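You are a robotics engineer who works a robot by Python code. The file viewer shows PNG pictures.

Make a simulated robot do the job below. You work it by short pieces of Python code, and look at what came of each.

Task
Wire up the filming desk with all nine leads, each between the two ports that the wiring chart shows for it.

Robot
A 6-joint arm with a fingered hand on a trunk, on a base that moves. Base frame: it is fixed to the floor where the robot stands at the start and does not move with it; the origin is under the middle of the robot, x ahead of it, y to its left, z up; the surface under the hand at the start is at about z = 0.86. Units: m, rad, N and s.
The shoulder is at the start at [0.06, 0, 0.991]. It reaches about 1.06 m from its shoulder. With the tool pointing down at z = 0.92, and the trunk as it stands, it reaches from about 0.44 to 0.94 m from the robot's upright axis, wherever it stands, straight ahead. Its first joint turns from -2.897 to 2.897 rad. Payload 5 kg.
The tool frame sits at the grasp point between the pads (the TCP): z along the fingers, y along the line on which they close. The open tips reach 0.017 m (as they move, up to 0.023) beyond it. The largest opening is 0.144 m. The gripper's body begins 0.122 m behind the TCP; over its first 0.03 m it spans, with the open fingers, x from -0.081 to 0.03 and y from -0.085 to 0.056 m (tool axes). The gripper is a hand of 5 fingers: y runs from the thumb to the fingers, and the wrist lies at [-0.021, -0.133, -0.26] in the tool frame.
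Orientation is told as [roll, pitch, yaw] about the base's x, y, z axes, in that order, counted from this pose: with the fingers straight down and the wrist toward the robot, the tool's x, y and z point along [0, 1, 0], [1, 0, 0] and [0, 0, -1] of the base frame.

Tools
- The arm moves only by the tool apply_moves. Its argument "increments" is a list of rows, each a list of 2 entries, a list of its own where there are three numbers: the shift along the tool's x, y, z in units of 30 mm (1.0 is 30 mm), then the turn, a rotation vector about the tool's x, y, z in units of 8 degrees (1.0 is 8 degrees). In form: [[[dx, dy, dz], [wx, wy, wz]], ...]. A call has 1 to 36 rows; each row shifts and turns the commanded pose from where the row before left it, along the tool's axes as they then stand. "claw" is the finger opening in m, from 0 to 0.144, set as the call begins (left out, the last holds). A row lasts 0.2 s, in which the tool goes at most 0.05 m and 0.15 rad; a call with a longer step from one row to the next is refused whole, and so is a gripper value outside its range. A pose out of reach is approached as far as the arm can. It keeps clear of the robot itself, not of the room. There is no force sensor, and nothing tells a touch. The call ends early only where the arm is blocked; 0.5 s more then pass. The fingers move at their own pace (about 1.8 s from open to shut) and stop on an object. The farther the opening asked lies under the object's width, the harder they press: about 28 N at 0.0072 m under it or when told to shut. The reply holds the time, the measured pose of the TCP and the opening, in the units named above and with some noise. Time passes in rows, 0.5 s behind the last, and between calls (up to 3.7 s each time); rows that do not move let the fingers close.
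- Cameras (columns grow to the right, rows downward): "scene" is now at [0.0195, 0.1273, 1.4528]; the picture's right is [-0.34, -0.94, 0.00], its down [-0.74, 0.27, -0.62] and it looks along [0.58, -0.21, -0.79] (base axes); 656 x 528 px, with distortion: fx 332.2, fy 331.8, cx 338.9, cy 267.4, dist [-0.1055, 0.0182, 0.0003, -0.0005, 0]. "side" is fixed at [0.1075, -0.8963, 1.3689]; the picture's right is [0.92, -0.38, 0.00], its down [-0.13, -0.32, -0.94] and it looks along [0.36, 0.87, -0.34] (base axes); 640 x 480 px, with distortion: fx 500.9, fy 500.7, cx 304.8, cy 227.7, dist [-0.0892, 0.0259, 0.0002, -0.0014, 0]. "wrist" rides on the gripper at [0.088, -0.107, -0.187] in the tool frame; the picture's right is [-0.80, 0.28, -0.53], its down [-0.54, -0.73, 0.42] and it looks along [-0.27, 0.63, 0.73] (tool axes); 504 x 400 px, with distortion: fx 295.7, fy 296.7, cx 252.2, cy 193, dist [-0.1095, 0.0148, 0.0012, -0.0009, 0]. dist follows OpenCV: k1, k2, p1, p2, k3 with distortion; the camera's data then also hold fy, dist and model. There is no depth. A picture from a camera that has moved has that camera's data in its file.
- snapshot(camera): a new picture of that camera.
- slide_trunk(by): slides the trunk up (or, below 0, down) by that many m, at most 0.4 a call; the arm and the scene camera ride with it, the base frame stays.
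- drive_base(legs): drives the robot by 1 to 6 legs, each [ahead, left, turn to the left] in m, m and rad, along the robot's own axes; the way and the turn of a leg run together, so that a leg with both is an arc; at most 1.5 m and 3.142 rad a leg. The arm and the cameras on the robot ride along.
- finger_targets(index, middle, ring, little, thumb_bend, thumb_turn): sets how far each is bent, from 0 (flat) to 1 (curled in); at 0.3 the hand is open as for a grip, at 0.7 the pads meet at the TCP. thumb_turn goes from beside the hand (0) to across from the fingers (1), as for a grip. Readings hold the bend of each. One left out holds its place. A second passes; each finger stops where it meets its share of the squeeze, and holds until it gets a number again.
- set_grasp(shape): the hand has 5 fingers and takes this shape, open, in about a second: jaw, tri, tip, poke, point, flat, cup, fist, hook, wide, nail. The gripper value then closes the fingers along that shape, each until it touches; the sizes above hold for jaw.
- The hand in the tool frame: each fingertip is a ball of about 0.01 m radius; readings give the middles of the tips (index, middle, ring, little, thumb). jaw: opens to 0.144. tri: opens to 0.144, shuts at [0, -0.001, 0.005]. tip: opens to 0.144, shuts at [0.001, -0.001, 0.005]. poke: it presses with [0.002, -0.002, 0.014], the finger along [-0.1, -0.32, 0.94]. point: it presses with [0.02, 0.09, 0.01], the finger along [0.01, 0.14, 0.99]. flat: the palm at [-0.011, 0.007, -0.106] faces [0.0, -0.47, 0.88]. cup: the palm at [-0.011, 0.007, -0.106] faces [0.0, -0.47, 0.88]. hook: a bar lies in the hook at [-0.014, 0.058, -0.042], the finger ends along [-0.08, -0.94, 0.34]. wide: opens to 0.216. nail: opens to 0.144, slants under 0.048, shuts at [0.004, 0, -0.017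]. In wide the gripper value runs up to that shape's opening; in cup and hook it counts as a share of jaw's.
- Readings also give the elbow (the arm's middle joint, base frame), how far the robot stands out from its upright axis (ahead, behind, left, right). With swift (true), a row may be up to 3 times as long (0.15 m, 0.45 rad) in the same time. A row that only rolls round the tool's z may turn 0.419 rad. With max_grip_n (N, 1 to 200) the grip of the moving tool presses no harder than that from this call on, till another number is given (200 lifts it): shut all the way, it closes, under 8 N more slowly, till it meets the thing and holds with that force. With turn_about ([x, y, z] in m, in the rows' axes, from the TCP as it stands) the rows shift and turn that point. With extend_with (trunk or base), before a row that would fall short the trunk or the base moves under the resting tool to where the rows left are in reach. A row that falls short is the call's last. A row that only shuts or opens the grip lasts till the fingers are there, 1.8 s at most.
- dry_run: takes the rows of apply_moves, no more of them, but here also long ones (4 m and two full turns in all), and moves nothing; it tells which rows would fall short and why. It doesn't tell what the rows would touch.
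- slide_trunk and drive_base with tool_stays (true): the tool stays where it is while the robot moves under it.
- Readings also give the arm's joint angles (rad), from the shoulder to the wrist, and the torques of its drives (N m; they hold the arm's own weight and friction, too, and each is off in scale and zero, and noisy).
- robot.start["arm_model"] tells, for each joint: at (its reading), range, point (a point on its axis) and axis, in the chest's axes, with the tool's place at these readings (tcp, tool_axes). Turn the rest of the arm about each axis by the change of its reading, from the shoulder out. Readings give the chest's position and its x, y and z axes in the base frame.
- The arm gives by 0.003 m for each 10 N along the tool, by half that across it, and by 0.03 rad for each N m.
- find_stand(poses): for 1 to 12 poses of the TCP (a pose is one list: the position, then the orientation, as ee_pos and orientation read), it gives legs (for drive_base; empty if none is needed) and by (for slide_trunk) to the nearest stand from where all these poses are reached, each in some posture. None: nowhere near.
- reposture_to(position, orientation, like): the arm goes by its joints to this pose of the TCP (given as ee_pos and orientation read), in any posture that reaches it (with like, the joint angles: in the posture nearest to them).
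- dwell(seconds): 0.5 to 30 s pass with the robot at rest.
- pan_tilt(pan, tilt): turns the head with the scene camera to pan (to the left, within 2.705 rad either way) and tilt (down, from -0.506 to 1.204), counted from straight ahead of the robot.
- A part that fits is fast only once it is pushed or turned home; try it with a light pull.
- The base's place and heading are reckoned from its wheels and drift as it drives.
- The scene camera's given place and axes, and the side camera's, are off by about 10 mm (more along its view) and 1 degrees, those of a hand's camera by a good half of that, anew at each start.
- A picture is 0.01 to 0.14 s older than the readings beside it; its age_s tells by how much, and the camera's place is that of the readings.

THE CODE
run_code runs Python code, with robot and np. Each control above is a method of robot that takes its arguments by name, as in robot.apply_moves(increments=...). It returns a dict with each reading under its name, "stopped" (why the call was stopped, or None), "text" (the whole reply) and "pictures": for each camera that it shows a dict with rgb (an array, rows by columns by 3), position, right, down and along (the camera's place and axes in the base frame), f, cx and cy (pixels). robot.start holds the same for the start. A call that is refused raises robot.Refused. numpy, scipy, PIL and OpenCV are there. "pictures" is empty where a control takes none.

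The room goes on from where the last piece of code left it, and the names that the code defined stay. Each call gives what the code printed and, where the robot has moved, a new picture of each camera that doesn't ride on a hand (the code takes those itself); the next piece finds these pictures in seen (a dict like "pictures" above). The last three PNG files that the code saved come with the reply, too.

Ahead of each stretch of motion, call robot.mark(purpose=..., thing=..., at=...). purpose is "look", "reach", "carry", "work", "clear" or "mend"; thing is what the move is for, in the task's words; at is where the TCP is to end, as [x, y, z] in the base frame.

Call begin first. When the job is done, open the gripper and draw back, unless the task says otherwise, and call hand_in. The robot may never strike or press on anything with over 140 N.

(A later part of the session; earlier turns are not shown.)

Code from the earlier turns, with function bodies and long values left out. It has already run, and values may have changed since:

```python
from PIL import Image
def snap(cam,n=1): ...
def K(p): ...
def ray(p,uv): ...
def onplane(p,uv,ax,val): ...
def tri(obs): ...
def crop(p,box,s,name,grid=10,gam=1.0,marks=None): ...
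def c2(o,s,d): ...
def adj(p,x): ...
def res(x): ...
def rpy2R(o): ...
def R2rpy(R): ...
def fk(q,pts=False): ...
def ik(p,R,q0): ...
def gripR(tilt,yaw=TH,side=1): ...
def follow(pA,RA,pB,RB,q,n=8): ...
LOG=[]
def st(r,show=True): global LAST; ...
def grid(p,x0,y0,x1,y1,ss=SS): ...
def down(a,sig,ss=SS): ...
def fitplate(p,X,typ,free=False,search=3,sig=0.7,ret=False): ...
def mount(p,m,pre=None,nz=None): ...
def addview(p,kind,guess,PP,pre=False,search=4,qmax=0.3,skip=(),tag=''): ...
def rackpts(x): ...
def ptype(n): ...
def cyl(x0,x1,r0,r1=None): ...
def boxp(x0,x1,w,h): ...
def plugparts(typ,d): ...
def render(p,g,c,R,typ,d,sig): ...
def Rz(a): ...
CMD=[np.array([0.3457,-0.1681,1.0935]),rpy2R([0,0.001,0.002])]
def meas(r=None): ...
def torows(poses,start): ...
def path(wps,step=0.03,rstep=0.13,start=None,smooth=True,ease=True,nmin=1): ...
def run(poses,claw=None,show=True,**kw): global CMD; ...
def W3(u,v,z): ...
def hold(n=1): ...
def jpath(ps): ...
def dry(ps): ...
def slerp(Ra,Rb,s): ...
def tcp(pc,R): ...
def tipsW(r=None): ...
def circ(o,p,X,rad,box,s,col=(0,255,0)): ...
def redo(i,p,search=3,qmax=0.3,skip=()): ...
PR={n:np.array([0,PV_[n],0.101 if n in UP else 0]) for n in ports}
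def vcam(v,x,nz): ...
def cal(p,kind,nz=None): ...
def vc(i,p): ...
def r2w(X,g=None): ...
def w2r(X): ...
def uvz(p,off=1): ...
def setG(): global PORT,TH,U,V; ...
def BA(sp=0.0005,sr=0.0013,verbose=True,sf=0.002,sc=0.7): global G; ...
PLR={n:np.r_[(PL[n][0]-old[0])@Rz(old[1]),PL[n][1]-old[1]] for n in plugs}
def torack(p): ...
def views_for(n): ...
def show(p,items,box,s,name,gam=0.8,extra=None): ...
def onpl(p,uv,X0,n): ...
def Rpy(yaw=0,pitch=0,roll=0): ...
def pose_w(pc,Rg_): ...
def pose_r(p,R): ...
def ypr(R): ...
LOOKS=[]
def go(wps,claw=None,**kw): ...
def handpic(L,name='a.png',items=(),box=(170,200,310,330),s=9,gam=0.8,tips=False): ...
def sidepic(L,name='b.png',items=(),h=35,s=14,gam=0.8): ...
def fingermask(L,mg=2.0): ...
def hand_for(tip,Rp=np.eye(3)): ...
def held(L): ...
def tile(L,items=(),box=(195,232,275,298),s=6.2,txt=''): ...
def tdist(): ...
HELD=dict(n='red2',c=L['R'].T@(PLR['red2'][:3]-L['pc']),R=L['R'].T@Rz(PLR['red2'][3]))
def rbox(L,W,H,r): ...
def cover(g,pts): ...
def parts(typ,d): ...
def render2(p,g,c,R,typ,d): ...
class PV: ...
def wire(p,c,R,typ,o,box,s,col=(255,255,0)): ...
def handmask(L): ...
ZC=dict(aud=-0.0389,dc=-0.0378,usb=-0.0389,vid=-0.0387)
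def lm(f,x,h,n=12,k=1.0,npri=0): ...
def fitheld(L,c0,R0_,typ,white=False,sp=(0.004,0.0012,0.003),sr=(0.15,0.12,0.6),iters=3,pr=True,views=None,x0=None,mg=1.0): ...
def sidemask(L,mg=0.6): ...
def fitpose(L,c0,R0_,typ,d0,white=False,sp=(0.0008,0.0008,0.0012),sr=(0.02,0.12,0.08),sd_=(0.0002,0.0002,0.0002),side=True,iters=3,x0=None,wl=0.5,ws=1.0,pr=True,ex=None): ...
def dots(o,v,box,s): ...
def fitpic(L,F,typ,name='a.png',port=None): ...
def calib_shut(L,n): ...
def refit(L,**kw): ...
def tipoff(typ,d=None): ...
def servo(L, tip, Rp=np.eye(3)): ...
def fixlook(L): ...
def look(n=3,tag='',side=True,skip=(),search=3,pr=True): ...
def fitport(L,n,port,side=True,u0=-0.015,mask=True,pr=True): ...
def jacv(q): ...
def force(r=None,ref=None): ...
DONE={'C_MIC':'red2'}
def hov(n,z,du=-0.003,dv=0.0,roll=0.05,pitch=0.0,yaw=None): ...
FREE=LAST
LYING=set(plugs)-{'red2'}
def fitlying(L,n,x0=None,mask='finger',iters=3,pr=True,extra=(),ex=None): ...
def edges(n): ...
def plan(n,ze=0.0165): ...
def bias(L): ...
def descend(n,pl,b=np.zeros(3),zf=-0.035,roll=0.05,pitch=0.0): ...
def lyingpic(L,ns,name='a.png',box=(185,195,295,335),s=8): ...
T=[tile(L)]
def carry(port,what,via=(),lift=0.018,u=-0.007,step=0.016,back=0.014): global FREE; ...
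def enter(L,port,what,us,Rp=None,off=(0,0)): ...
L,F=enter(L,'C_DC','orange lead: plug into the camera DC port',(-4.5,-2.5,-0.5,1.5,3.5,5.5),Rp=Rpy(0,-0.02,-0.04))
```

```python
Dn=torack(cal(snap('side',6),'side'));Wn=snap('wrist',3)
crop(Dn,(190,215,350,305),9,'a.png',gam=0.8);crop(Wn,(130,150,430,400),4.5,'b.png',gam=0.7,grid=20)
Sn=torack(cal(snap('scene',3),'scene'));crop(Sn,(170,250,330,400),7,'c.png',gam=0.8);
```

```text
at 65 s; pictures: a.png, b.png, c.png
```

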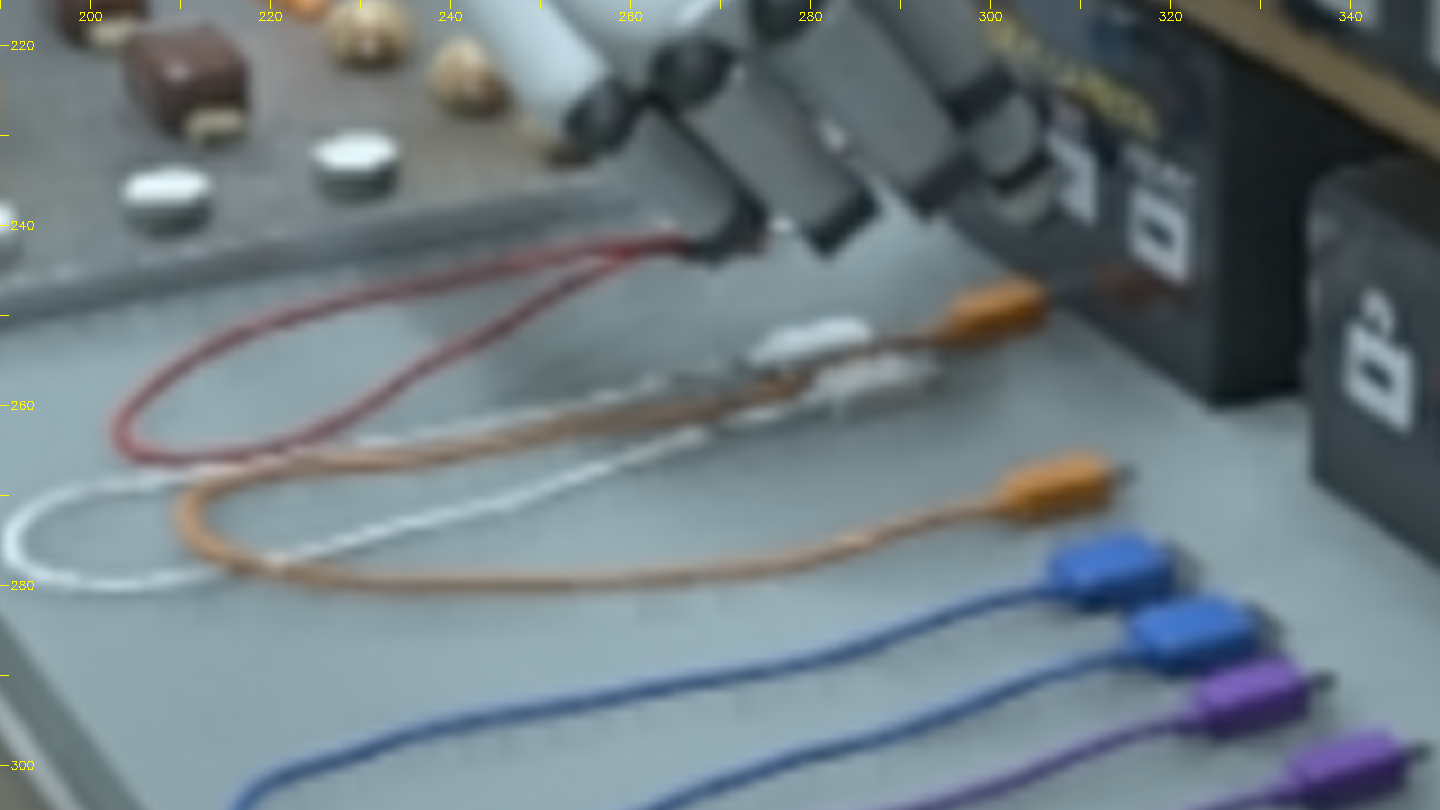

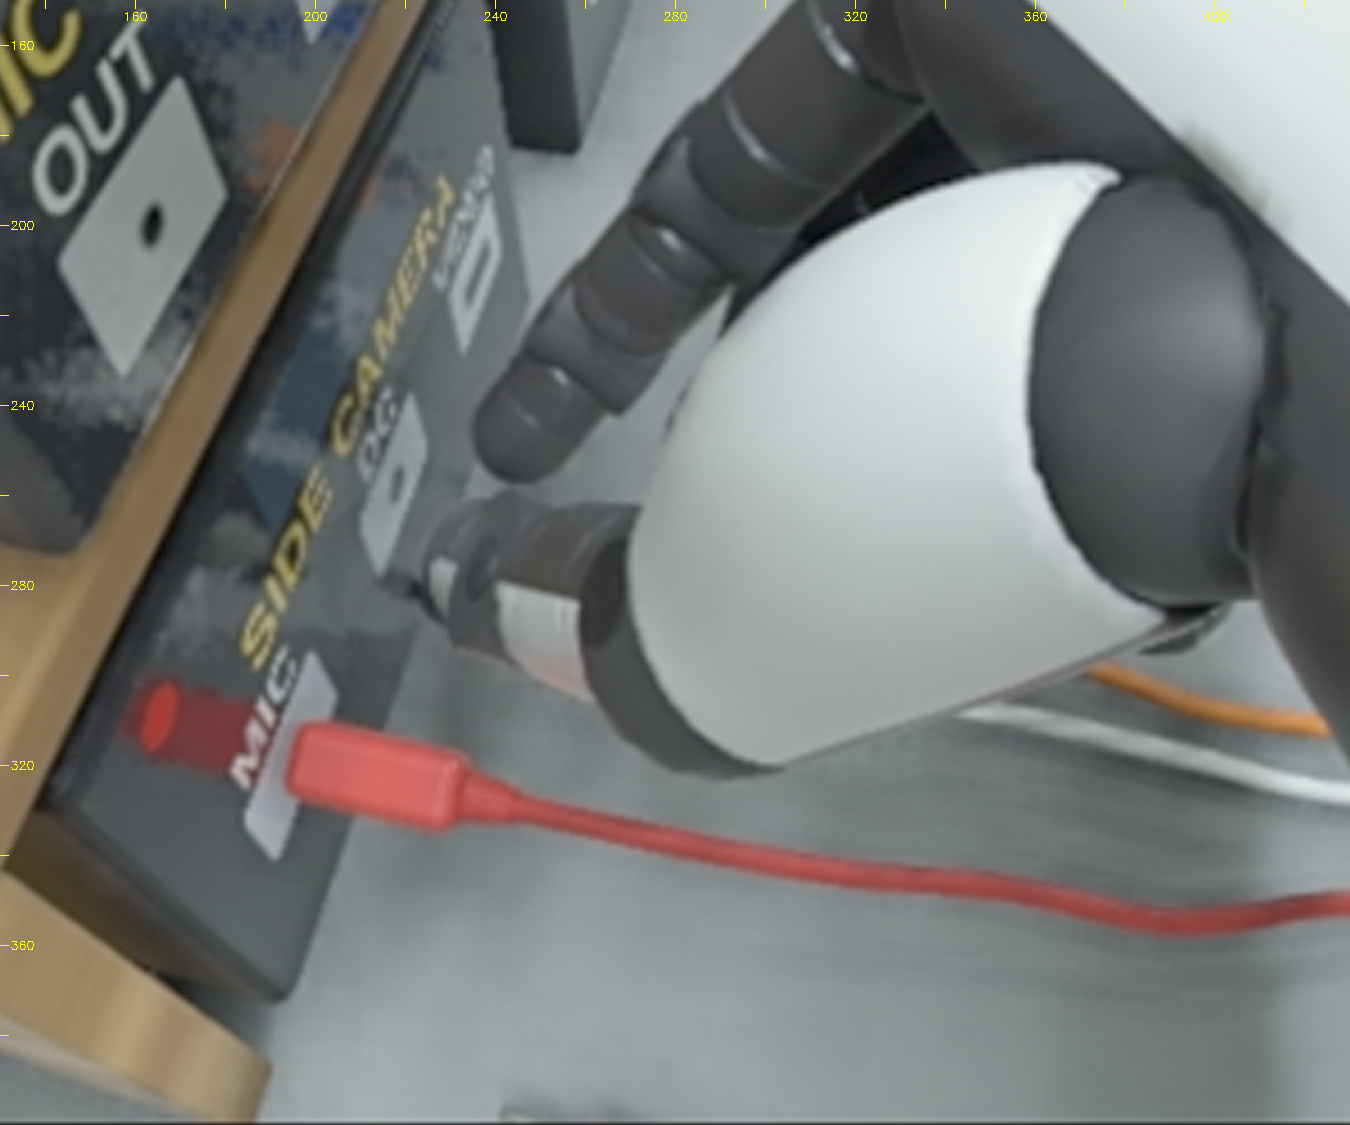

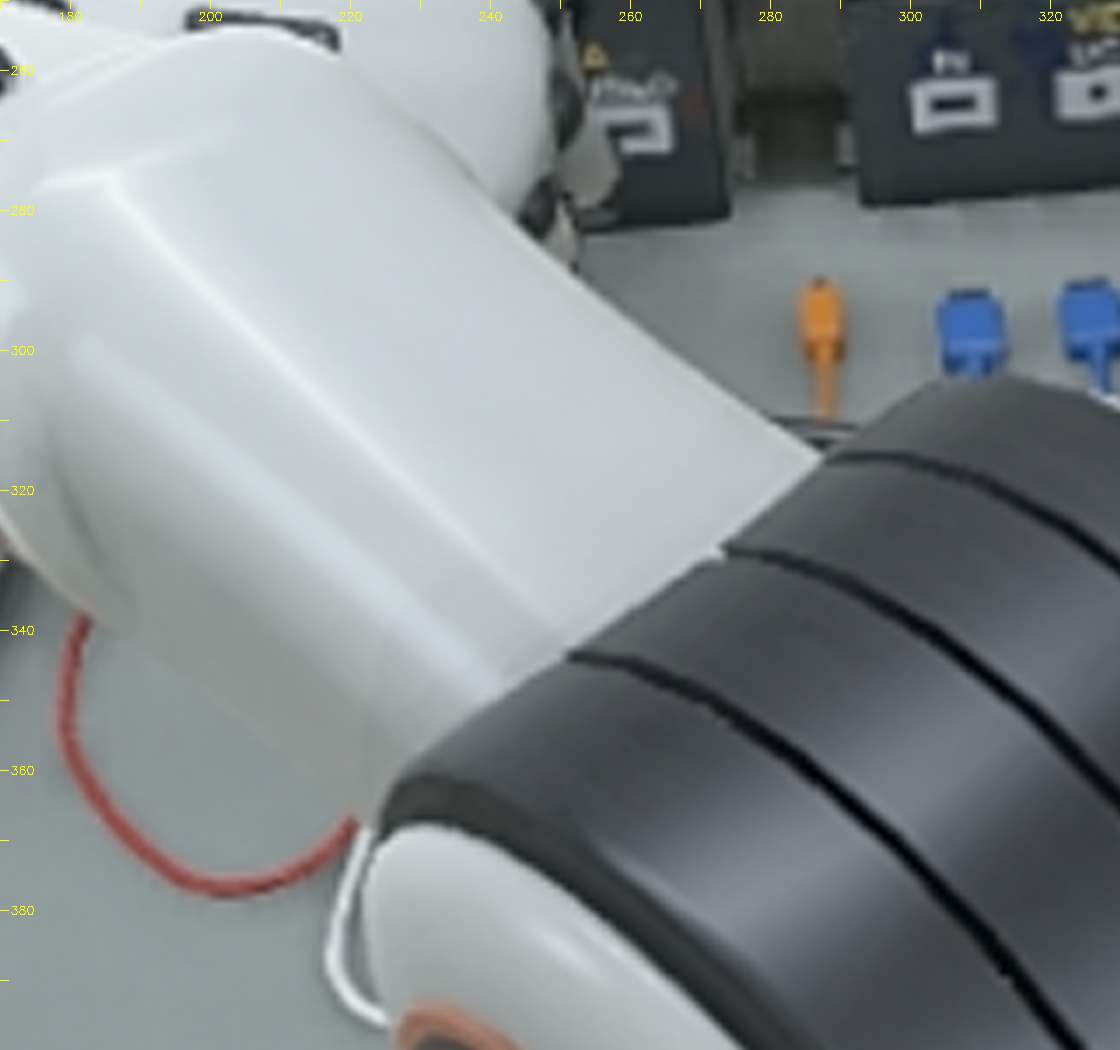

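```python
X=onplane(Dn,[(300.7,249.2)],2,ZC['dc'])[0];print(X)
x=np.array([X[0],X[1],0.0])
for it_ in range(3):
    v=PV(Dn,np.r_[x[:2],ZC['dc']],Rz(x[2]),'dc',m=2.5,sig=0.65,wl=0.15)
    x,cst,sd,r=lm(lambda x:v.res(np.r_[x[:2],ZC['dc']],Rz(x[2]))*0.3,x,[1e-4,1e-4,4e-3],k=0.5)
print(x,sd);PLR['or1']=np.r_[x[:2],ZC['dc'],np.clip(x[2],-0.15,0.15)];LYING.add('or1')
n='or1';H=hov(n,-0.017,dv=0.001,pitch=0.045)
robot.mark(purpose='mend',thing='orange lead: pick up the dropped plug',at=pose_w(*hov(n,-0.035,pitch=0.045))[0].tolist())
c0=pose_r(*CMD)
go([(c0[0]+[-0.006,0,0],c0[1]),H],claw=0.021,step=0.009,max_grip_n=20)
L=look(tag='or1 hover2',skip=('C_MIC',));FREE=LAST
PLR[n]=fitlying(L,n,extra=[Dn]);lyingpic(L,['or1'],box=(185,215,295,335),s=9);
```

```text
[-0.0216  0.2632 -0.0378]
[-0.0238  0.2593  0.194 ] [0.001  0.001  0.0576]
t 66.6 stop None uvz [-0.0295  0.2585 -0.0129] err mm [ 0.4 -0.1  0.2] rot [ 0.001 -0.002  0.002] w 0.0204 
   tips [0.0013, 0.02, 0.0062] [-0.001, -0.0215, 0.0042] tau [0.68, -29.49, -0.28, -12.78, -2.72, -0.65, 0.0] chestz 0.8605
look or1 hover2 9 ports; pinch [-26.4 259.8 -17.9] ypr [0.152 0.043 0.052] | vs cmd [ 0.5 -0.1 -0.9] [ 0.002 -0.002  0.002] tipdist 41.6
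lying or1 [-23.8 259.1 -37.8] 0.148 moved [-0.01 -0.24 -0.  ] cost/n 2.2
at 67 s; pictures: scene, side, a.png
```

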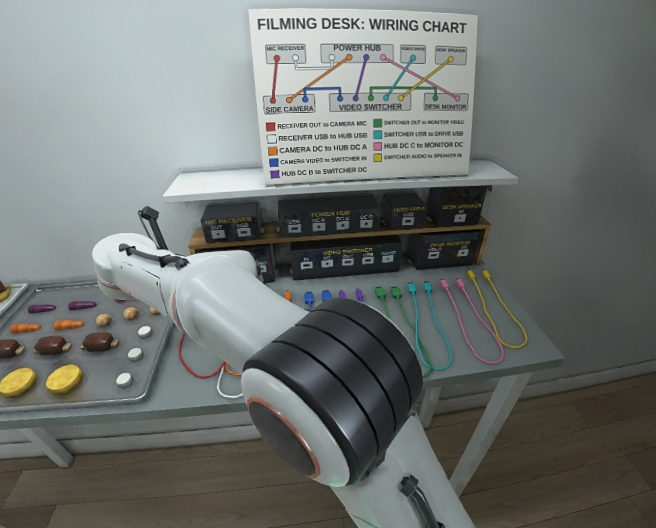

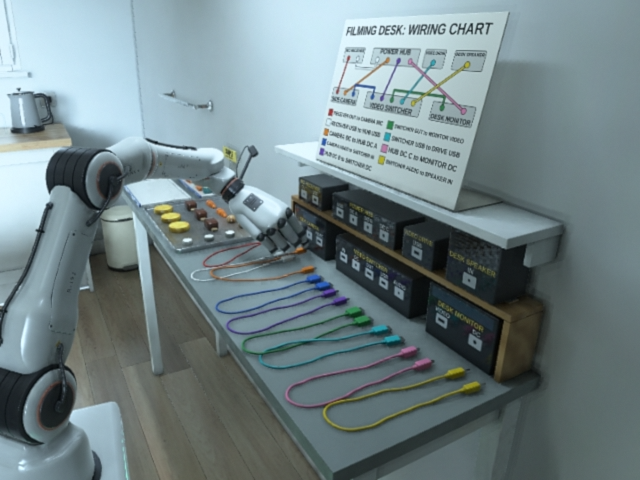

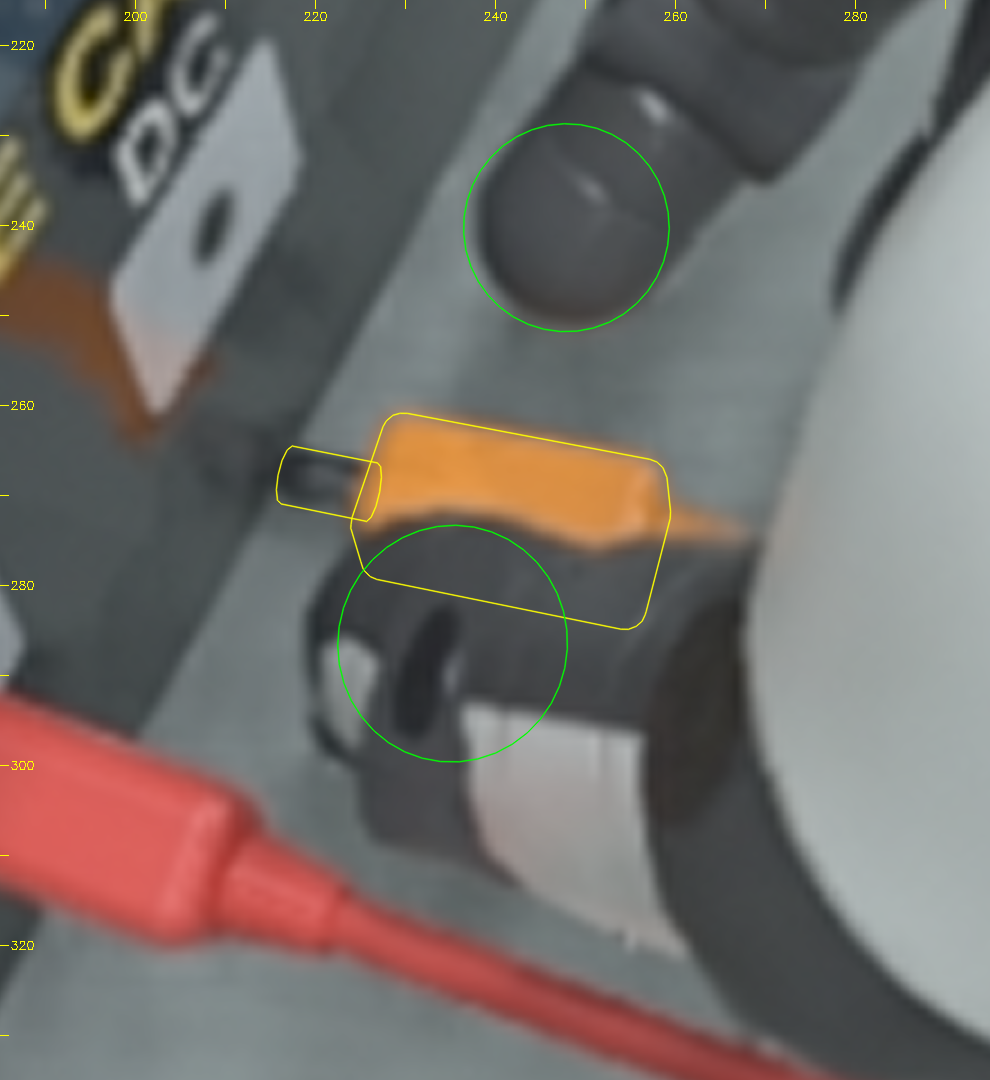

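```python
PATHLOG=[]
_run=run
def run(poses,claw=None,show=True,**kw):
    r=_run(poses,claw,show,**kw);PATHLOG.append((len(LOG)-1,[(p.copy(),R.copy()) for p,R in poses]));return r
C=hov(n,-0.0355,dv=0.001,pitch=0.045);go([C],step=0.007)
L=look(tag='or1 open3',skip=('C_MIC',),side=False);print(force(),L['tips']);T=[tile(L)];PLR[n]=fitlying(L,n)
run(hold(1),claw=0.0,max_grip_n=10)
L=look(tag='or1 shut2',skip=('C_MIC',));print(force(),L['tips']);F=calib_shut(L,'or1');T.append(tile(L,[(F['c'],F['R'],'dc')]))
Image.fromarray(np.hstack(T)).save('a.png');sidepic(L,h=45,s=12);
```

```text
t 67.9 stop None uvz [-0.0303  0.2587 -0.0298] err mm [-0.4  0.4  1.8] rot [ 0.008 -0.005  0.003] w 0.0209 
   tips [0.0013, 0.02, 0.0062] [0.0011, -0.022, 0.0043] tau [1.43, -25.36, -0.22, -10.44, -1.76, -0.51, -0.31] chestz 0.8606
look or1 open3 8 ports; pinch [-26.8 260.5 -33.7] ypr [0.152 0.039 0.056] | vs cmd [0.  0.9 1.8] [ 0.004 -0.005  0.007] tipdist 42.0
[ 1.6 -0.3 -6.1] [[-0.023   0.2398 -0.0337]
 [-0.0285  0.2814 -0.0325]]
lying or1 [-23.7 258.9 -37.8] 0.161 moved [ 0.02 -0.17  0.01] cost/n 2.8
t 69.4 stop None uvz [-0.0297  0.259  -0.0303] err mm [0.1 0.6 1.3] rot [ 0.008 -0.005  0.003] w 0.0094 
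   tips [0.0021, 0.0124, 0.0051] [0.0017, -0.0164, 0.0039] tau [1.81, -25.64, -0.15, -10.85, -1.94, -0.08, -0.25] chestz 0.8605
look or1 shut2 7 ports; pinch [-26.3 260.8 -34.1] ypr [0.152 0.038 0.055] | vs cmd [0.6 1.2 1.4] [ 0.004 -0.006  0.006] tipdist 28.8
[ 0.1 -1.6 -4.6] [[-0.0232  0.2477 -0.0328]
 [-0.0272  0.2762 -0.0323]]
fit c [-23.9 262.2 -37.8] ypr [0.189 0.    0.003] TIP [ -2.  266.4 -37.8] d [-0.1  3.2  0. ] [0.028 0.    0.003] [-0.3 -0.7 -0. ] cost 52.9 sd [0.14 0.16 0.05 0.01 0.   0.03]
in hand [ 2.7  0.8 -3.6] [ 0.039 -0.036 -0.053]
at 69 s; pictures: scene, side, a.png, b.png
```

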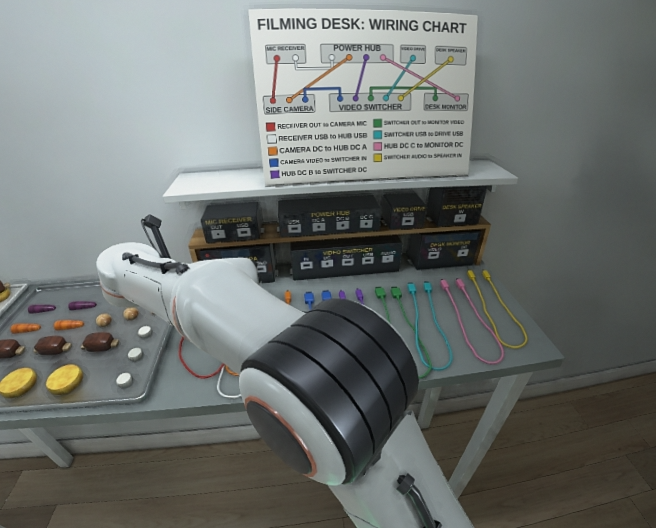

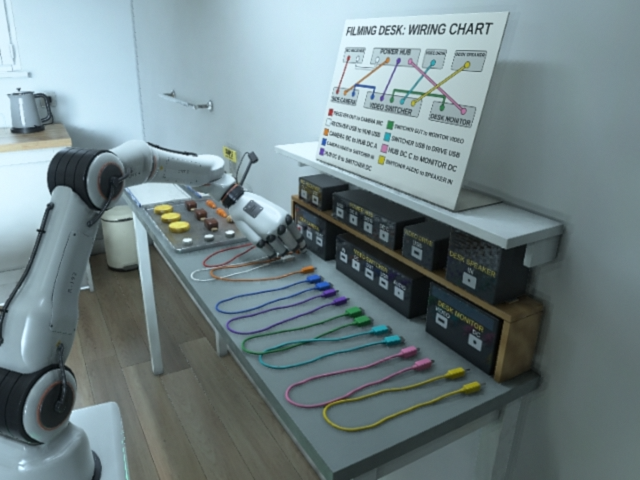

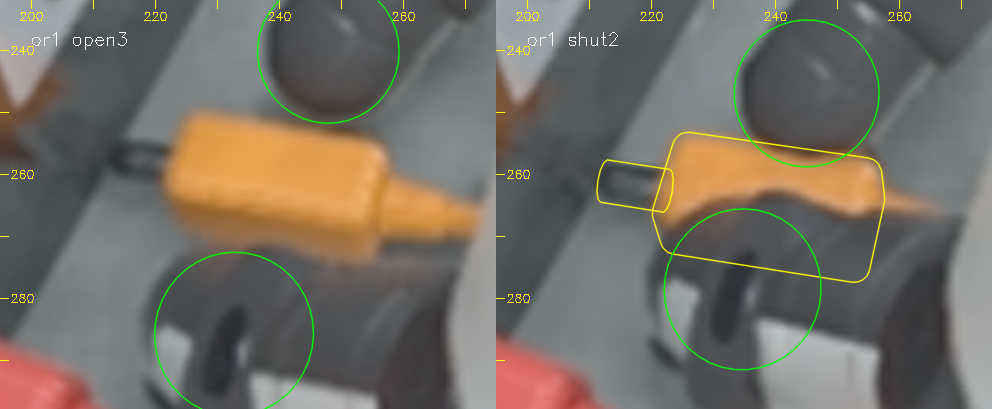

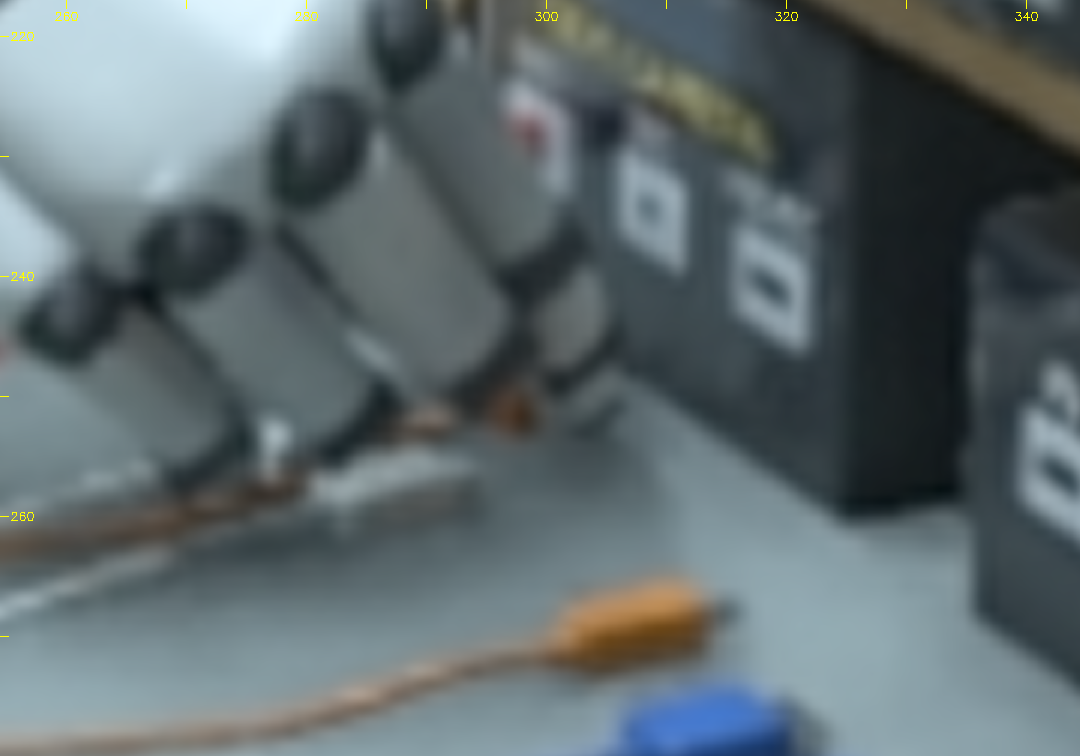

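```python
def carry(port,what,via=(),lift=(0,0,0.018),u=-0.0075,step=0.016,back=0.016,purpose='carry',Rp=None,first=True):
    global FREE
    LYING.discard(HELD['n']);pc,Rh=hand_for(PR[port]+[u,0,0],np.eye(3) if Rp is None else Rp);c0=pose_r(*CMD);lift=np.array(lift,float)
    pc=pc+[0,0.0006,0.0009]
    robot.mark(purpose=purpose,thing=what,at=pose_w(pc,Rh)[0].tolist())
    fs=[pose_w(c0[0]+lift*z/lift[2],c0[1]) for z in(0.003,0.009)] if first else []
    mid=[(np.array(p),slerp(c0[1],Rh,(i+1)/(len(via)+1))) for i,p in enumerate(via)]
    ps=fs+path(([pose_w(c0[0]+lift,c0[1])] if first else [])+[pose_w(*m) for m in mid]+[pose_w(pc-[back,0,0],Rh)],step=step,start=fs[-1] if first else CMD)
    ps+=[pose_w(pc-[back*f,0,0],Rh) for f in(0.65,0.35,0.13,0)]
    for i in range(0,len(ps),36): run(ps[i:i+36])
    FREE=LAST
    L=look(tag=HELD['n']+' pre',n=4,skip=tuple(DONE)+(port,));F=refit(L);fitpic(L,F,ptype(HELD['n']),port=port);return L,F
def advance(L,F,port,us,off=(0,0),gain=1.0,name='a.png',**kw):
    # pure translation: bring the measured tip onto the port's line and on to the given depths (mm)
    cp,cR=L['cmd'];d=(PR[port]+[0,off[0]/1000,off[1]/1000]-F['tip'])*[1,gain,gain]
    run([pose_w(cp+d+[u/1000,0,0],cR) for u in us],**kw)
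    L=look(tag=HELD['n']+' adv',n=3,skip=tuple(DONE)+(port,));print('force',force());F=refit(L,sp=(0.003 if us[-1]>0 else 0.0008,0.001,0.0012));fitpic(L,F,ptype(HELD['n']),name,port=port);return L,F
L,F=carry('C_DC','orange lead, first plug to the camera DC port',lift=(-0.008,0,0.018))
```

```text
t 71.6 stop None uvz [-0.0359  0.2582  0.0078] err mm [-0.3 -0.8 -0.6] rot [ 0.001 -0.001  0.001] w 0.0114 
   tips [0.0024, 0.0135, 0.0071] [0.0017, -0.0164, 0.0039] tau [0.3, -30.41, -0.05, -12.41, -2.72, -1.01, 0.05] chestz 0.8605
look or1 pre 7 ports; pinch [-32.2 259.1   3. ] ypr [-0.035  0.037  0.051] | vs cmd [ 0.2 -0.7 -1.5] [ 0.002 -0.001 -0.   ] tipdist 30.1
fit c [-30.  259.7   0.2] ypr [ 0.016  0.037 -0.014] TIP [ -7.8 260.1  -0.6] d [-0.3 -0.2  0.9] [ 0.014  0.038 -0.014] [-0.  -0.1 -0. ] cost 41.4 sd [0.22 0.29 0.46 0.01 0.02 0.04]
at 72 s; pictures: scene, side, a.png
```

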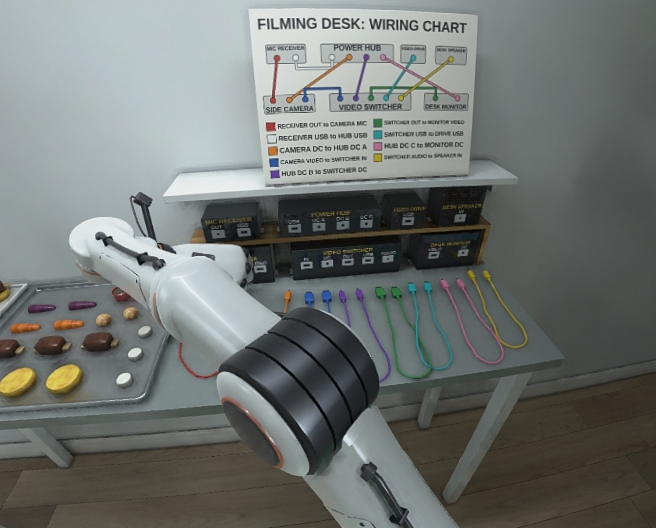

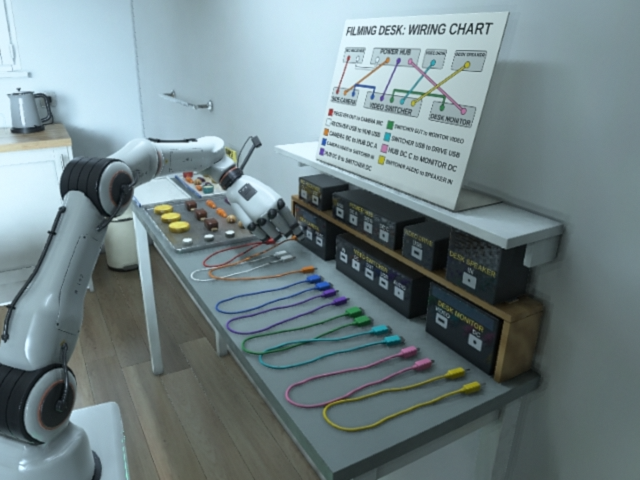

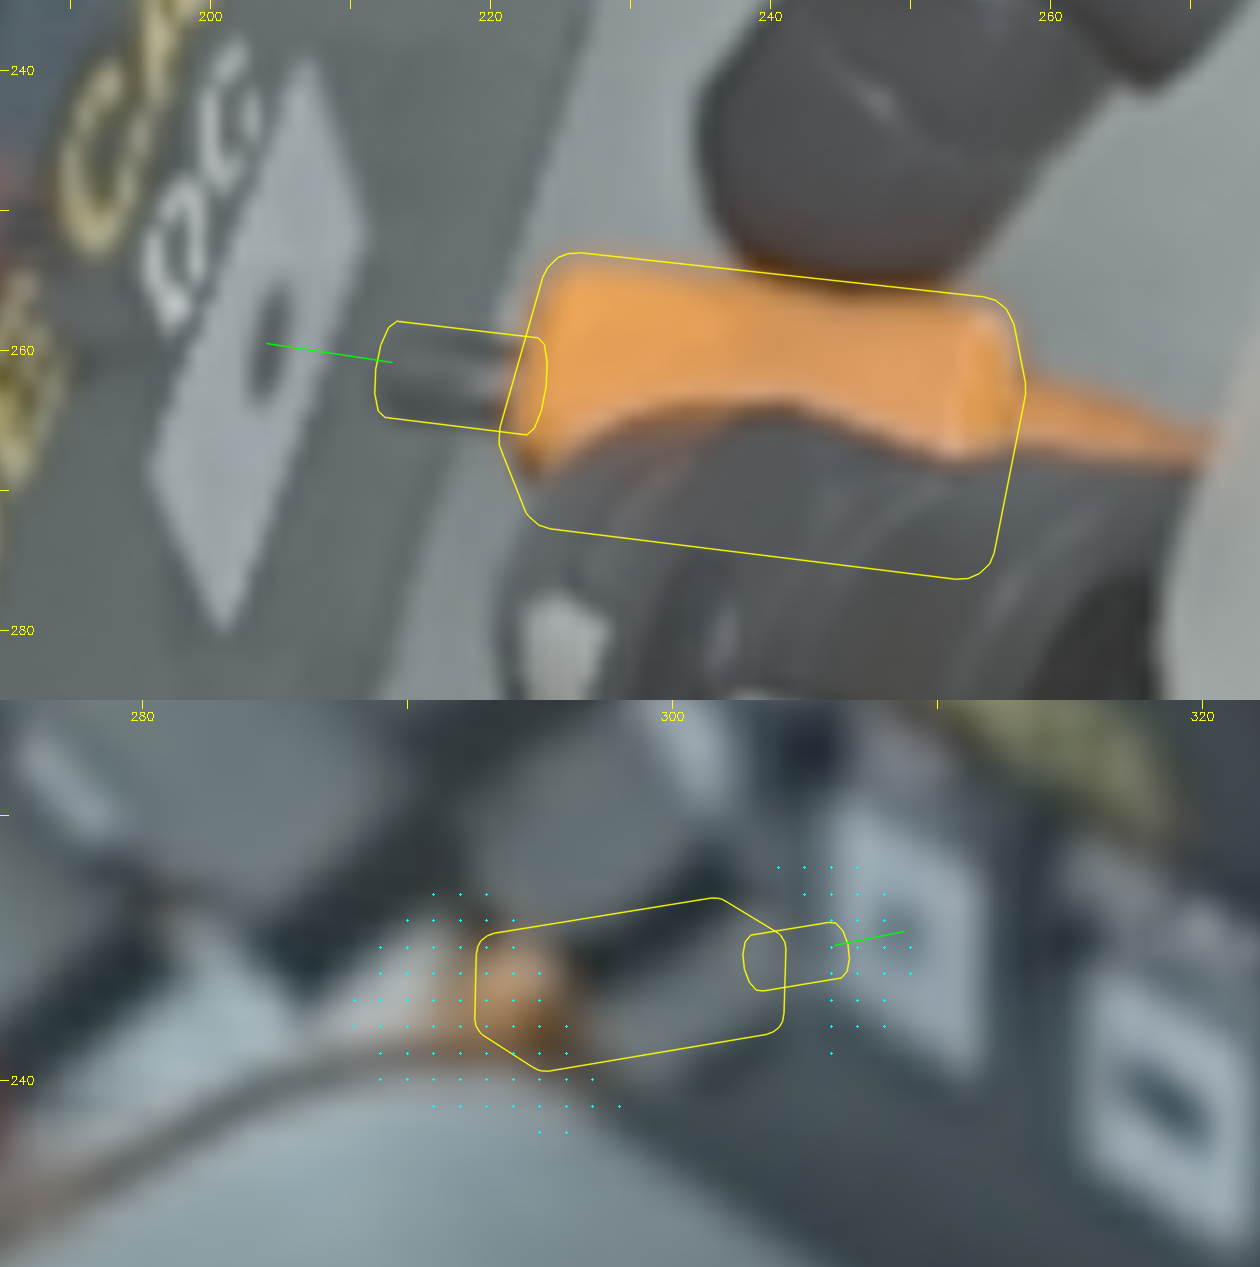

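```python
tg={l['tag']:l for l in LOOKS}
SAVE=dict(HELD);Lcur=LOOKS[-1]
def variants(L):
    for nm,kw in(('both',{}),('wrist tight',dict(side=False,sp=(0.001,0.0002,0.0012),sr=(0.008,0.12,0.08),sd_=(0.0006,0.0003,0.0002))),('chroma tight',dict(side=False,wl=0.01,sp=(0.001,0.0002,0.0012),sr=(0.008,0.12,0.08),sd_=(0.0006,0.0003,0.0002))),('side strong',dict(ws=2,wl=0.2,sp=(0.001,0.001,0.002),sr=(0.02,0.12,0.08),sd_=(0.0006,0.0003,0.0002)))):
        print(nm.ljust(13),end='');refit(L,**kw)
PLR['red2']=np.array([-0.0558,0.3126,-0.0389,0.0]);calib_shut(tg['shut8 later'],'red2')
for t in('shut8 later','red2 pre','red2 near','red2 in5'): print(t);variants(tg[t])
HELD.clear();HELD.update(SAVE)
for t in('or1 shut2','or1 pre'): print(t);variants(tg[t])
def blink(La,Lb,name,box=(205,238,270,280),s=18):
    a=crop(La['cam'],box,s,None,gam=0.7);b=crop(Lb['cam'],box,s,None,gam=0.7);Image.fromarray(np.vstack([a,b])).save(name)
blink(tg['or1 shut2'],Lcur,'a.png')
```

```text
fit c [-56.  312.9 -38.9] ypr [0.007 0.    0.005] TIP [-28.7 313.1 -38.9] d [-0.2  0.3  0. ] [0.007 0.    0.005] [-0.4 -0.2  0. ] cost 24.2 sd [0.22 0.26 0.05 0.01 0.   0.03]
in hand [ 2.7  0.8 -4.8] [-0.001  0.004 -0.047]
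shut8 later
both         fit c [-56.3 313.5 -37.8] ypr [-0.003  0.025  0.04 ] TIP [-29.1 313.4 -38.5] d [-0.2  0.5  1.2] [-0.01   0.025  0.035] [-0. -0.  0.] cost 26.9 sd [0.29 0.34 0.46 0.01 0.02 0.06]
wrist tight  fit c [-56.  313.  -38.6] ypr [0.007 0.005 0.03 ] TIP [-28.8 313.2 -38.8] d [-0.   0.   0.3] [-0.     0.005  0.025] [-0.1 -0.   0. ] cost 24.1 sd [0.25 0.19 0.53 0.01 0.02 0.06]
chroma tight fit c [-56.1 313.  -38.6] ypr [ 0.007 -0.003  0.03 ] TIP [-28.8 313.2 -38.5] d [-0.1  0.   0.3] [-0.    -0.003  0.025] [-0. -0.  0.] cost 10.0 sd [0.29 0.19 0.56 0.01 0.03 0.06]
side strong  fit c [-56.6 313.7 -37.4] ypr [-0.002  0.017  0.037] TIP [-29.3 313.6 -37.9] d [-0.5  0.7  1.5] [-0.009  0.017  0.032] [ 0.1 -0.   0. ] cost 19.4 sd [0.31 0.34 0.41 0.01 0.02 0.06]
red2 pre
both         fit c [-33.1 308.3   0.8] ypr [-0.038  0.001 -0.009] TIP [ -5.8 307.2   0.7] d [-0.1 -0.1  0.5] [ 0.004  0.006 -0.006] [-0.  0.  0.] cost 42.5 sd [0.28 0.35 0.49 0.01 0.02 0.05]
wrist tight  fit c [-33.1 308.5   1.2] ypr [-0.042  0.02   0.007] TIP [ -6.  307.3   0.7] d [-0.  0.  1.] [-0.     0.025  0.01 ] [-0.3 -0.  -0. ] cost 38.8 sd [0.22 0.19 0.47 0.01 0.02 0.05]
chroma tight fit c [-33.1 308.4   0.8] ypr [-0.042  0.013 -0.008] TIP [ -5.9 307.2   0.4] d [-0.   0.   0.5] [-0.     0.018 -0.005] [-0.1  0.   0. ] cost 12.2 sd [0.25 0.19 0.5  0.01 0.03 0.05]
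side strong  fit c [-33.  308.2   0.5] ypr [-0.038 -0.002 -0.012] TIP [ -5.8 307.2   0.6] d [-0.1 -0.1  0.3] [ 0.004  0.002 -0.009] [-0.1  0.   0. ] cost 31.0 sd [0.28 0.33 0.43 0.01 0.02 0.05]
red2 near
both         fit c [-30.3 311.6  -0.4] ypr [-0.009 -0.002  0.001] TIP [ -3.1 311.4  -0.4] d [-0.2  0.2  0.7] [-0.003  0.005 -0.013] [-0. -0.  0.] cost 44.2 sd [0.31 0.35 0.51 0.01 0.02 0.05]
wrist tight  fit c [-30.2 311.5  -0.5] ypr [-0.007  0.002  0.01 ] TIP [ -3.1 311.4  -0.5] d [-0.1  0.   0.7] [-0.001  0.009 -0.004] [-0.2 -0.  -0. ] cost 40.3 sd [0.24 0.19 0.49 0.01 0.02 0.05]
chroma tight fit c [-30.2 311.5  -0.7] ypr [-0.007 -0.004  0.005] TIP [ -3.  311.3  -0.5] d [-0.1  0.   0.5] [-0.     0.003 -0.009] [-0.1  0.   0. ] cost 11.3 sd [0.26 0.19 0.51 0.01 0.03 0.05]
side strong  fit c [-30.4 311.7  -0.3] ypr [-0.005 -0.015  0.003] TIP [ -3.1 311.6   0.1] d [-0.3  0.3  0.8] [ 0.001 -0.008 -0.011] [-0.1  0.   0. ] cost 30.9 sd [0.3  0.34 0.46 0.01 0.02 0.06]
red2 in5
both         fit c [-23.8 309.9   0.1] ypr [ 0.005 -0.011  0.018] TIP [  3.5 310.1   0.4] d [-0.8  0.   0.6] [ 0.002 -0.006  0.004] [-0.  0.  0.] cost 37.5 sd [0.3  0.34 0.46 0.01 0.02 0.06]
wrist tight  fit c [-23.8 309.9   0.1] ypr [0.003 0.    0.017] TIP [  3.5 310.    0.1] d [-0.7  0.   0.6] [-0.001  0.005  0.003] [-0.  0.  0.] cost 32.9 sd [0.25 0.19 0.53 0.01 0.03 0.06]
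chroma tight fit c [-23.8 309.9   0.1] ypr [0.003 0.007 0.004] TIP [  3.5 309.9  -0.1] d [-0.7 -0.   0.6] [-0.     0.012 -0.009] [-0.1 -0.   0. ] cost 9.5 sd [0.26 0.19 0.54 0.01 0.03 0.06]
side strong  fit c [-24.  310.1   0.4] ypr [ 0.011 -0.028  0.016] TIP [  3.3 310.4   1.1] d [-1.   0.2  0.8] [ 0.009 -0.023  0.003] [0.1 0.  0. ] cost 28.3 sd [0.3  0.33 0.41 0.01 0.02 0.06]
or1 shut2
both         fit c [-23.9 262.2 -37.7] ypr [ 0.19  -0.     0.004] TIP [ -2.  266.4 -37.7] d [-0.   0.   0.1] [ 0.001 -0.     0.   ] [-0. -0. -0.] cost 53.8 sd [0.3  0.35 0.68 0.02 0.03 0.04]
wrist tight  fit c [-23.9 262.2 -37.7] ypr [0.189 0.001 0.005] TIP [ -2.  266.4 -37.7] d [-0.   0.   0.1] [0.    0.001 0.002] [-0. -0. -0.] cost 52.0 sd [0.2  0.18 0.46 0.01 0.02 0.04]
chroma tight fit c [-23.9 262.3 -37.5] ypr [0.189 0.017 0.007] TIP [ -2.1 266.4 -37.8] d [-0.   0.1  0.4] [-0.     0.017  0.003] [-0.1 -0.1 -0. ] cost 25.5 sd [0.21 0.19 0.48 0.01 0.02 0.04]
side strong  fit c [-23.9 262.2 -37.8] ypr [ 0.191  0.003 -0.008] TIP [ -2.  266.4 -37.9] d [-0. -0.  0.] [ 0.002  0.003 -0.011] [ 0. -0. -0.] cost 36.4 sd [0.33 0.35 0.67 0.02 0.03 0.05]
or1 pre
both         fit c [-30.  259.7   0.2] ypr [ 0.016  0.037 -0.014] TIP [ -7.8 260.1  -0.6] d [-0.3 -0.2  0.9] [ 0.014  0.038 -0.014] [-0.  -0.1 -0. ] cost 41.4 sd [0.22 0.29 0.46 0.01 0.02 0.04]
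wrist tight  fit c [-30.1 259.9   0.6] ypr [ 0.003  0.064 -0.012] TIP [ -7.9 260.   -0.8] d [-0.3  0.   1.4] [ 0.001  0.065 -0.011] [-0.2 -0.1 -0. ] cost 36.1 sd [0.16 0.19 0.41 0.01 0.02 0.04]
chroma tight fit c [-30.1 259.9   0.6] ypr [ 0.003  0.068 -0.022] TIP [ -7.9 259.9  -1. ] d [-0.2  0.   1.3] [ 0.001  0.07  -0.022] [-0.1 -0.1 -0. ] cost 16.6 sd [0.17 0.19 0.43 0.01 0.02 0.04]
side strong  fit c [-30.1 259.8   0.3] ypr [ 0.02   0.029 -0.027] TIP [ -7.8 260.2  -0.3] d [-0.4 -0.1  1. ] [ 0.018  0.03  -0.027] [-0.  -0.1 -0. ] cost 36.9 sd [0.21 0.27 0.42 0.01 0.02 0.04]
at 72 s; pictures: a.png
```

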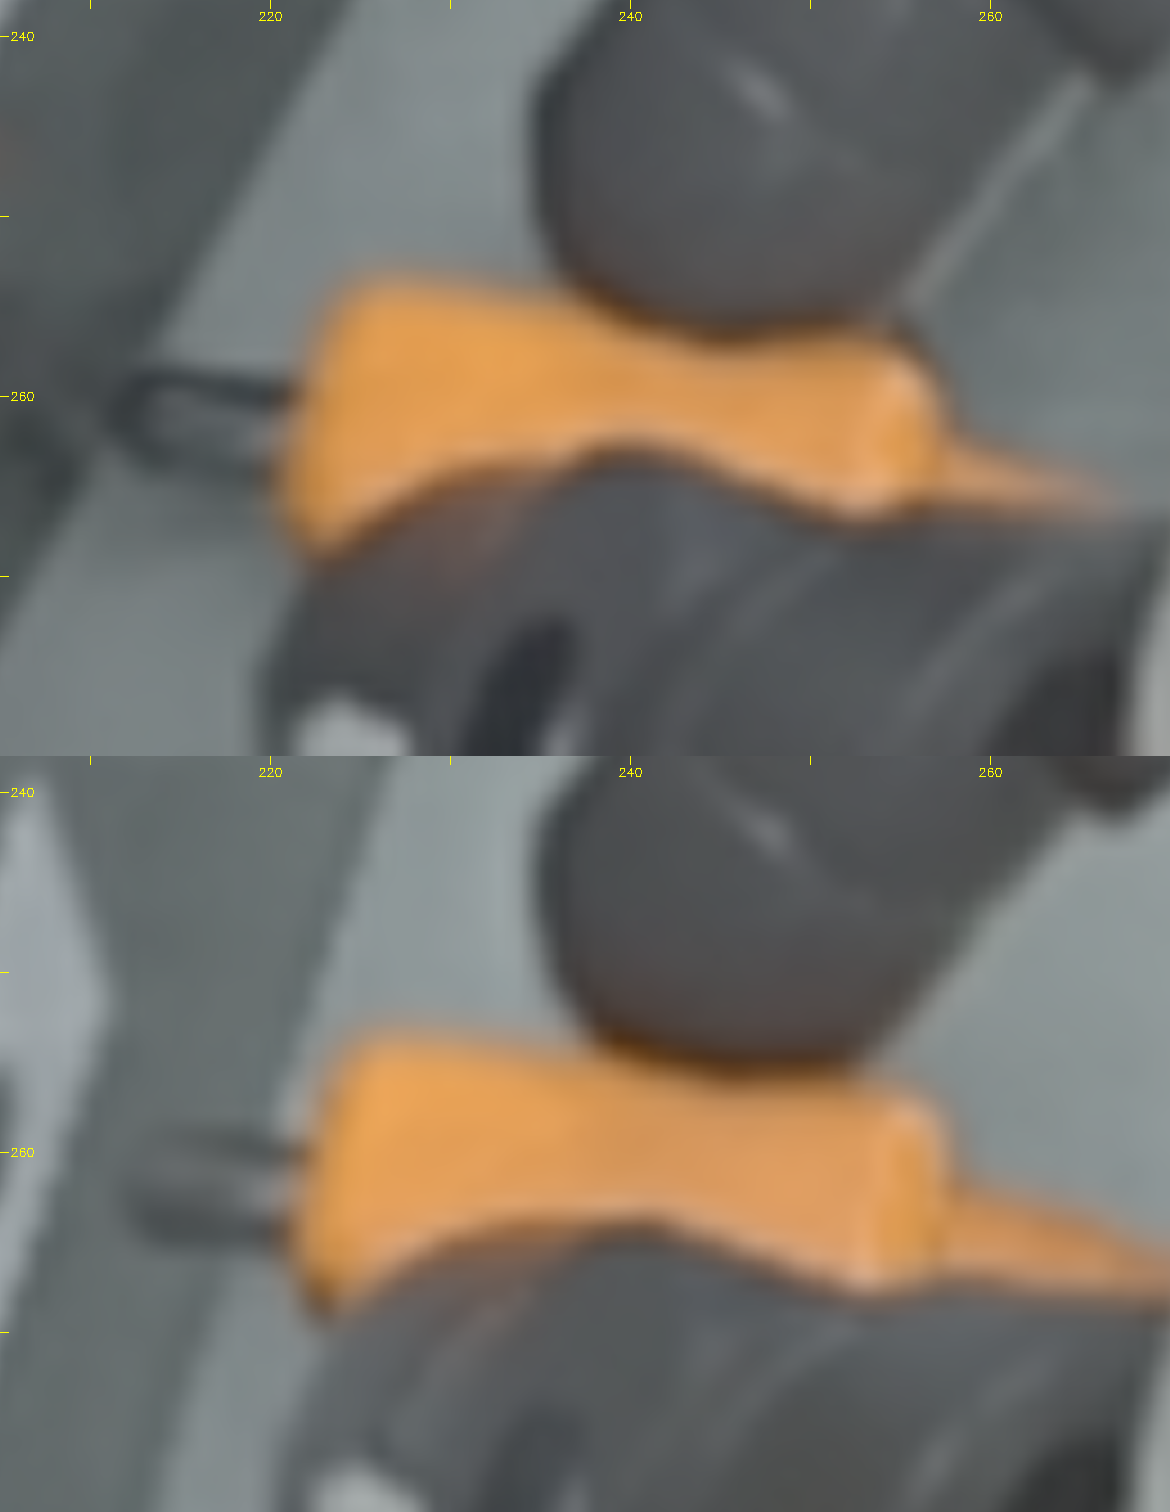

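```python
_refit=refit
def refit(L,**kw):
    k=dict(sp=(0.001,0.0003,0.0012),sr=(0.012,0.12,0.08),sd_=(0.0005,0.0003,0.0002),ws=0.6,wl=0.3);k.update(kw);return _refit(L,**k)
def advance(L,F,port,us,off=(0,0),gain=1.0,name='a.png',**kw):
    cp,cR=L['cmd'];d=(PR[port]+[0,off[0]/1000,off[1]/1000]-F['tip'])*[1,gain,gain]
    run([pose_w(cp+d+[u/1000,0,0],cR) for u in us],**kw)
    L=look(tag=HELD['n']+' adv',n=3,skip=tuple(DONE)+(port,));print('force',force());F=refit(L,sp=(0.003 if us[-1]>0 else 0.001,0.0003,0.0012));fitpic(L,F,ptype(HELD['n']),name,port=port);return L,F
L=Lcur;F=refit(L)
robot.mark(purpose='work',thing='orange lead: plug into the camera DC port',at=pose_w(*servo(L,PR['C_DC']+[0.0086,0,0]))[0].tolist())
L,F=advance(L,F,'C_DC',(-6,-3.5,-1.5))
```

```text
fit c [-30.1 259.8   0.4] ypr [ 0.007  0.056 -0.022] TIP [ -7.8 260.   -0.8] d [-0.3 -0.   1.2] [ 0.005  0.058 -0.022] [-0.1 -0.1  0. ] cost 26.8 sd [0.19 0.23 0.44 0.01 0.02 0.04]
t 72.5 stop None uvz [-0.0285  0.2577  0.0094] err mm [ 0.8 -1.3  0.1] rot [ 0.003 -0.001  0.001] w 0.0097 
   tips [0.0006, 0.0144, 0.0061] [0.0017, -0.0164, 0.0039] tau [0.82, -31.38, -0.1, -12.39, -2.59, -1.2, 0.05] chestz 0.8605
look or1 adv 7 ports; pinch [-25.3 259.    4.1] ypr [-0.036  0.037  0.051] | vs cmd [ 0.8 -0.7 -1.3] [ 0.001 -0.001 -0.001] tipdist 30.9
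force [ 0.8  0.1 -0.4]
fit c [-23.3 259.9   1.2] ypr [0.005 0.022 0.016] TIP [ -1.1 260.    0.7] d [-0.6 -0.   0.8] [0.003 0.024 0.016] [-0.1 -0.1  0. ] cost 27.1 sd [0.19 0.23 0.42 0.01 0.02 0.04]
at 73 s; pictures: scene, side, a.png
```

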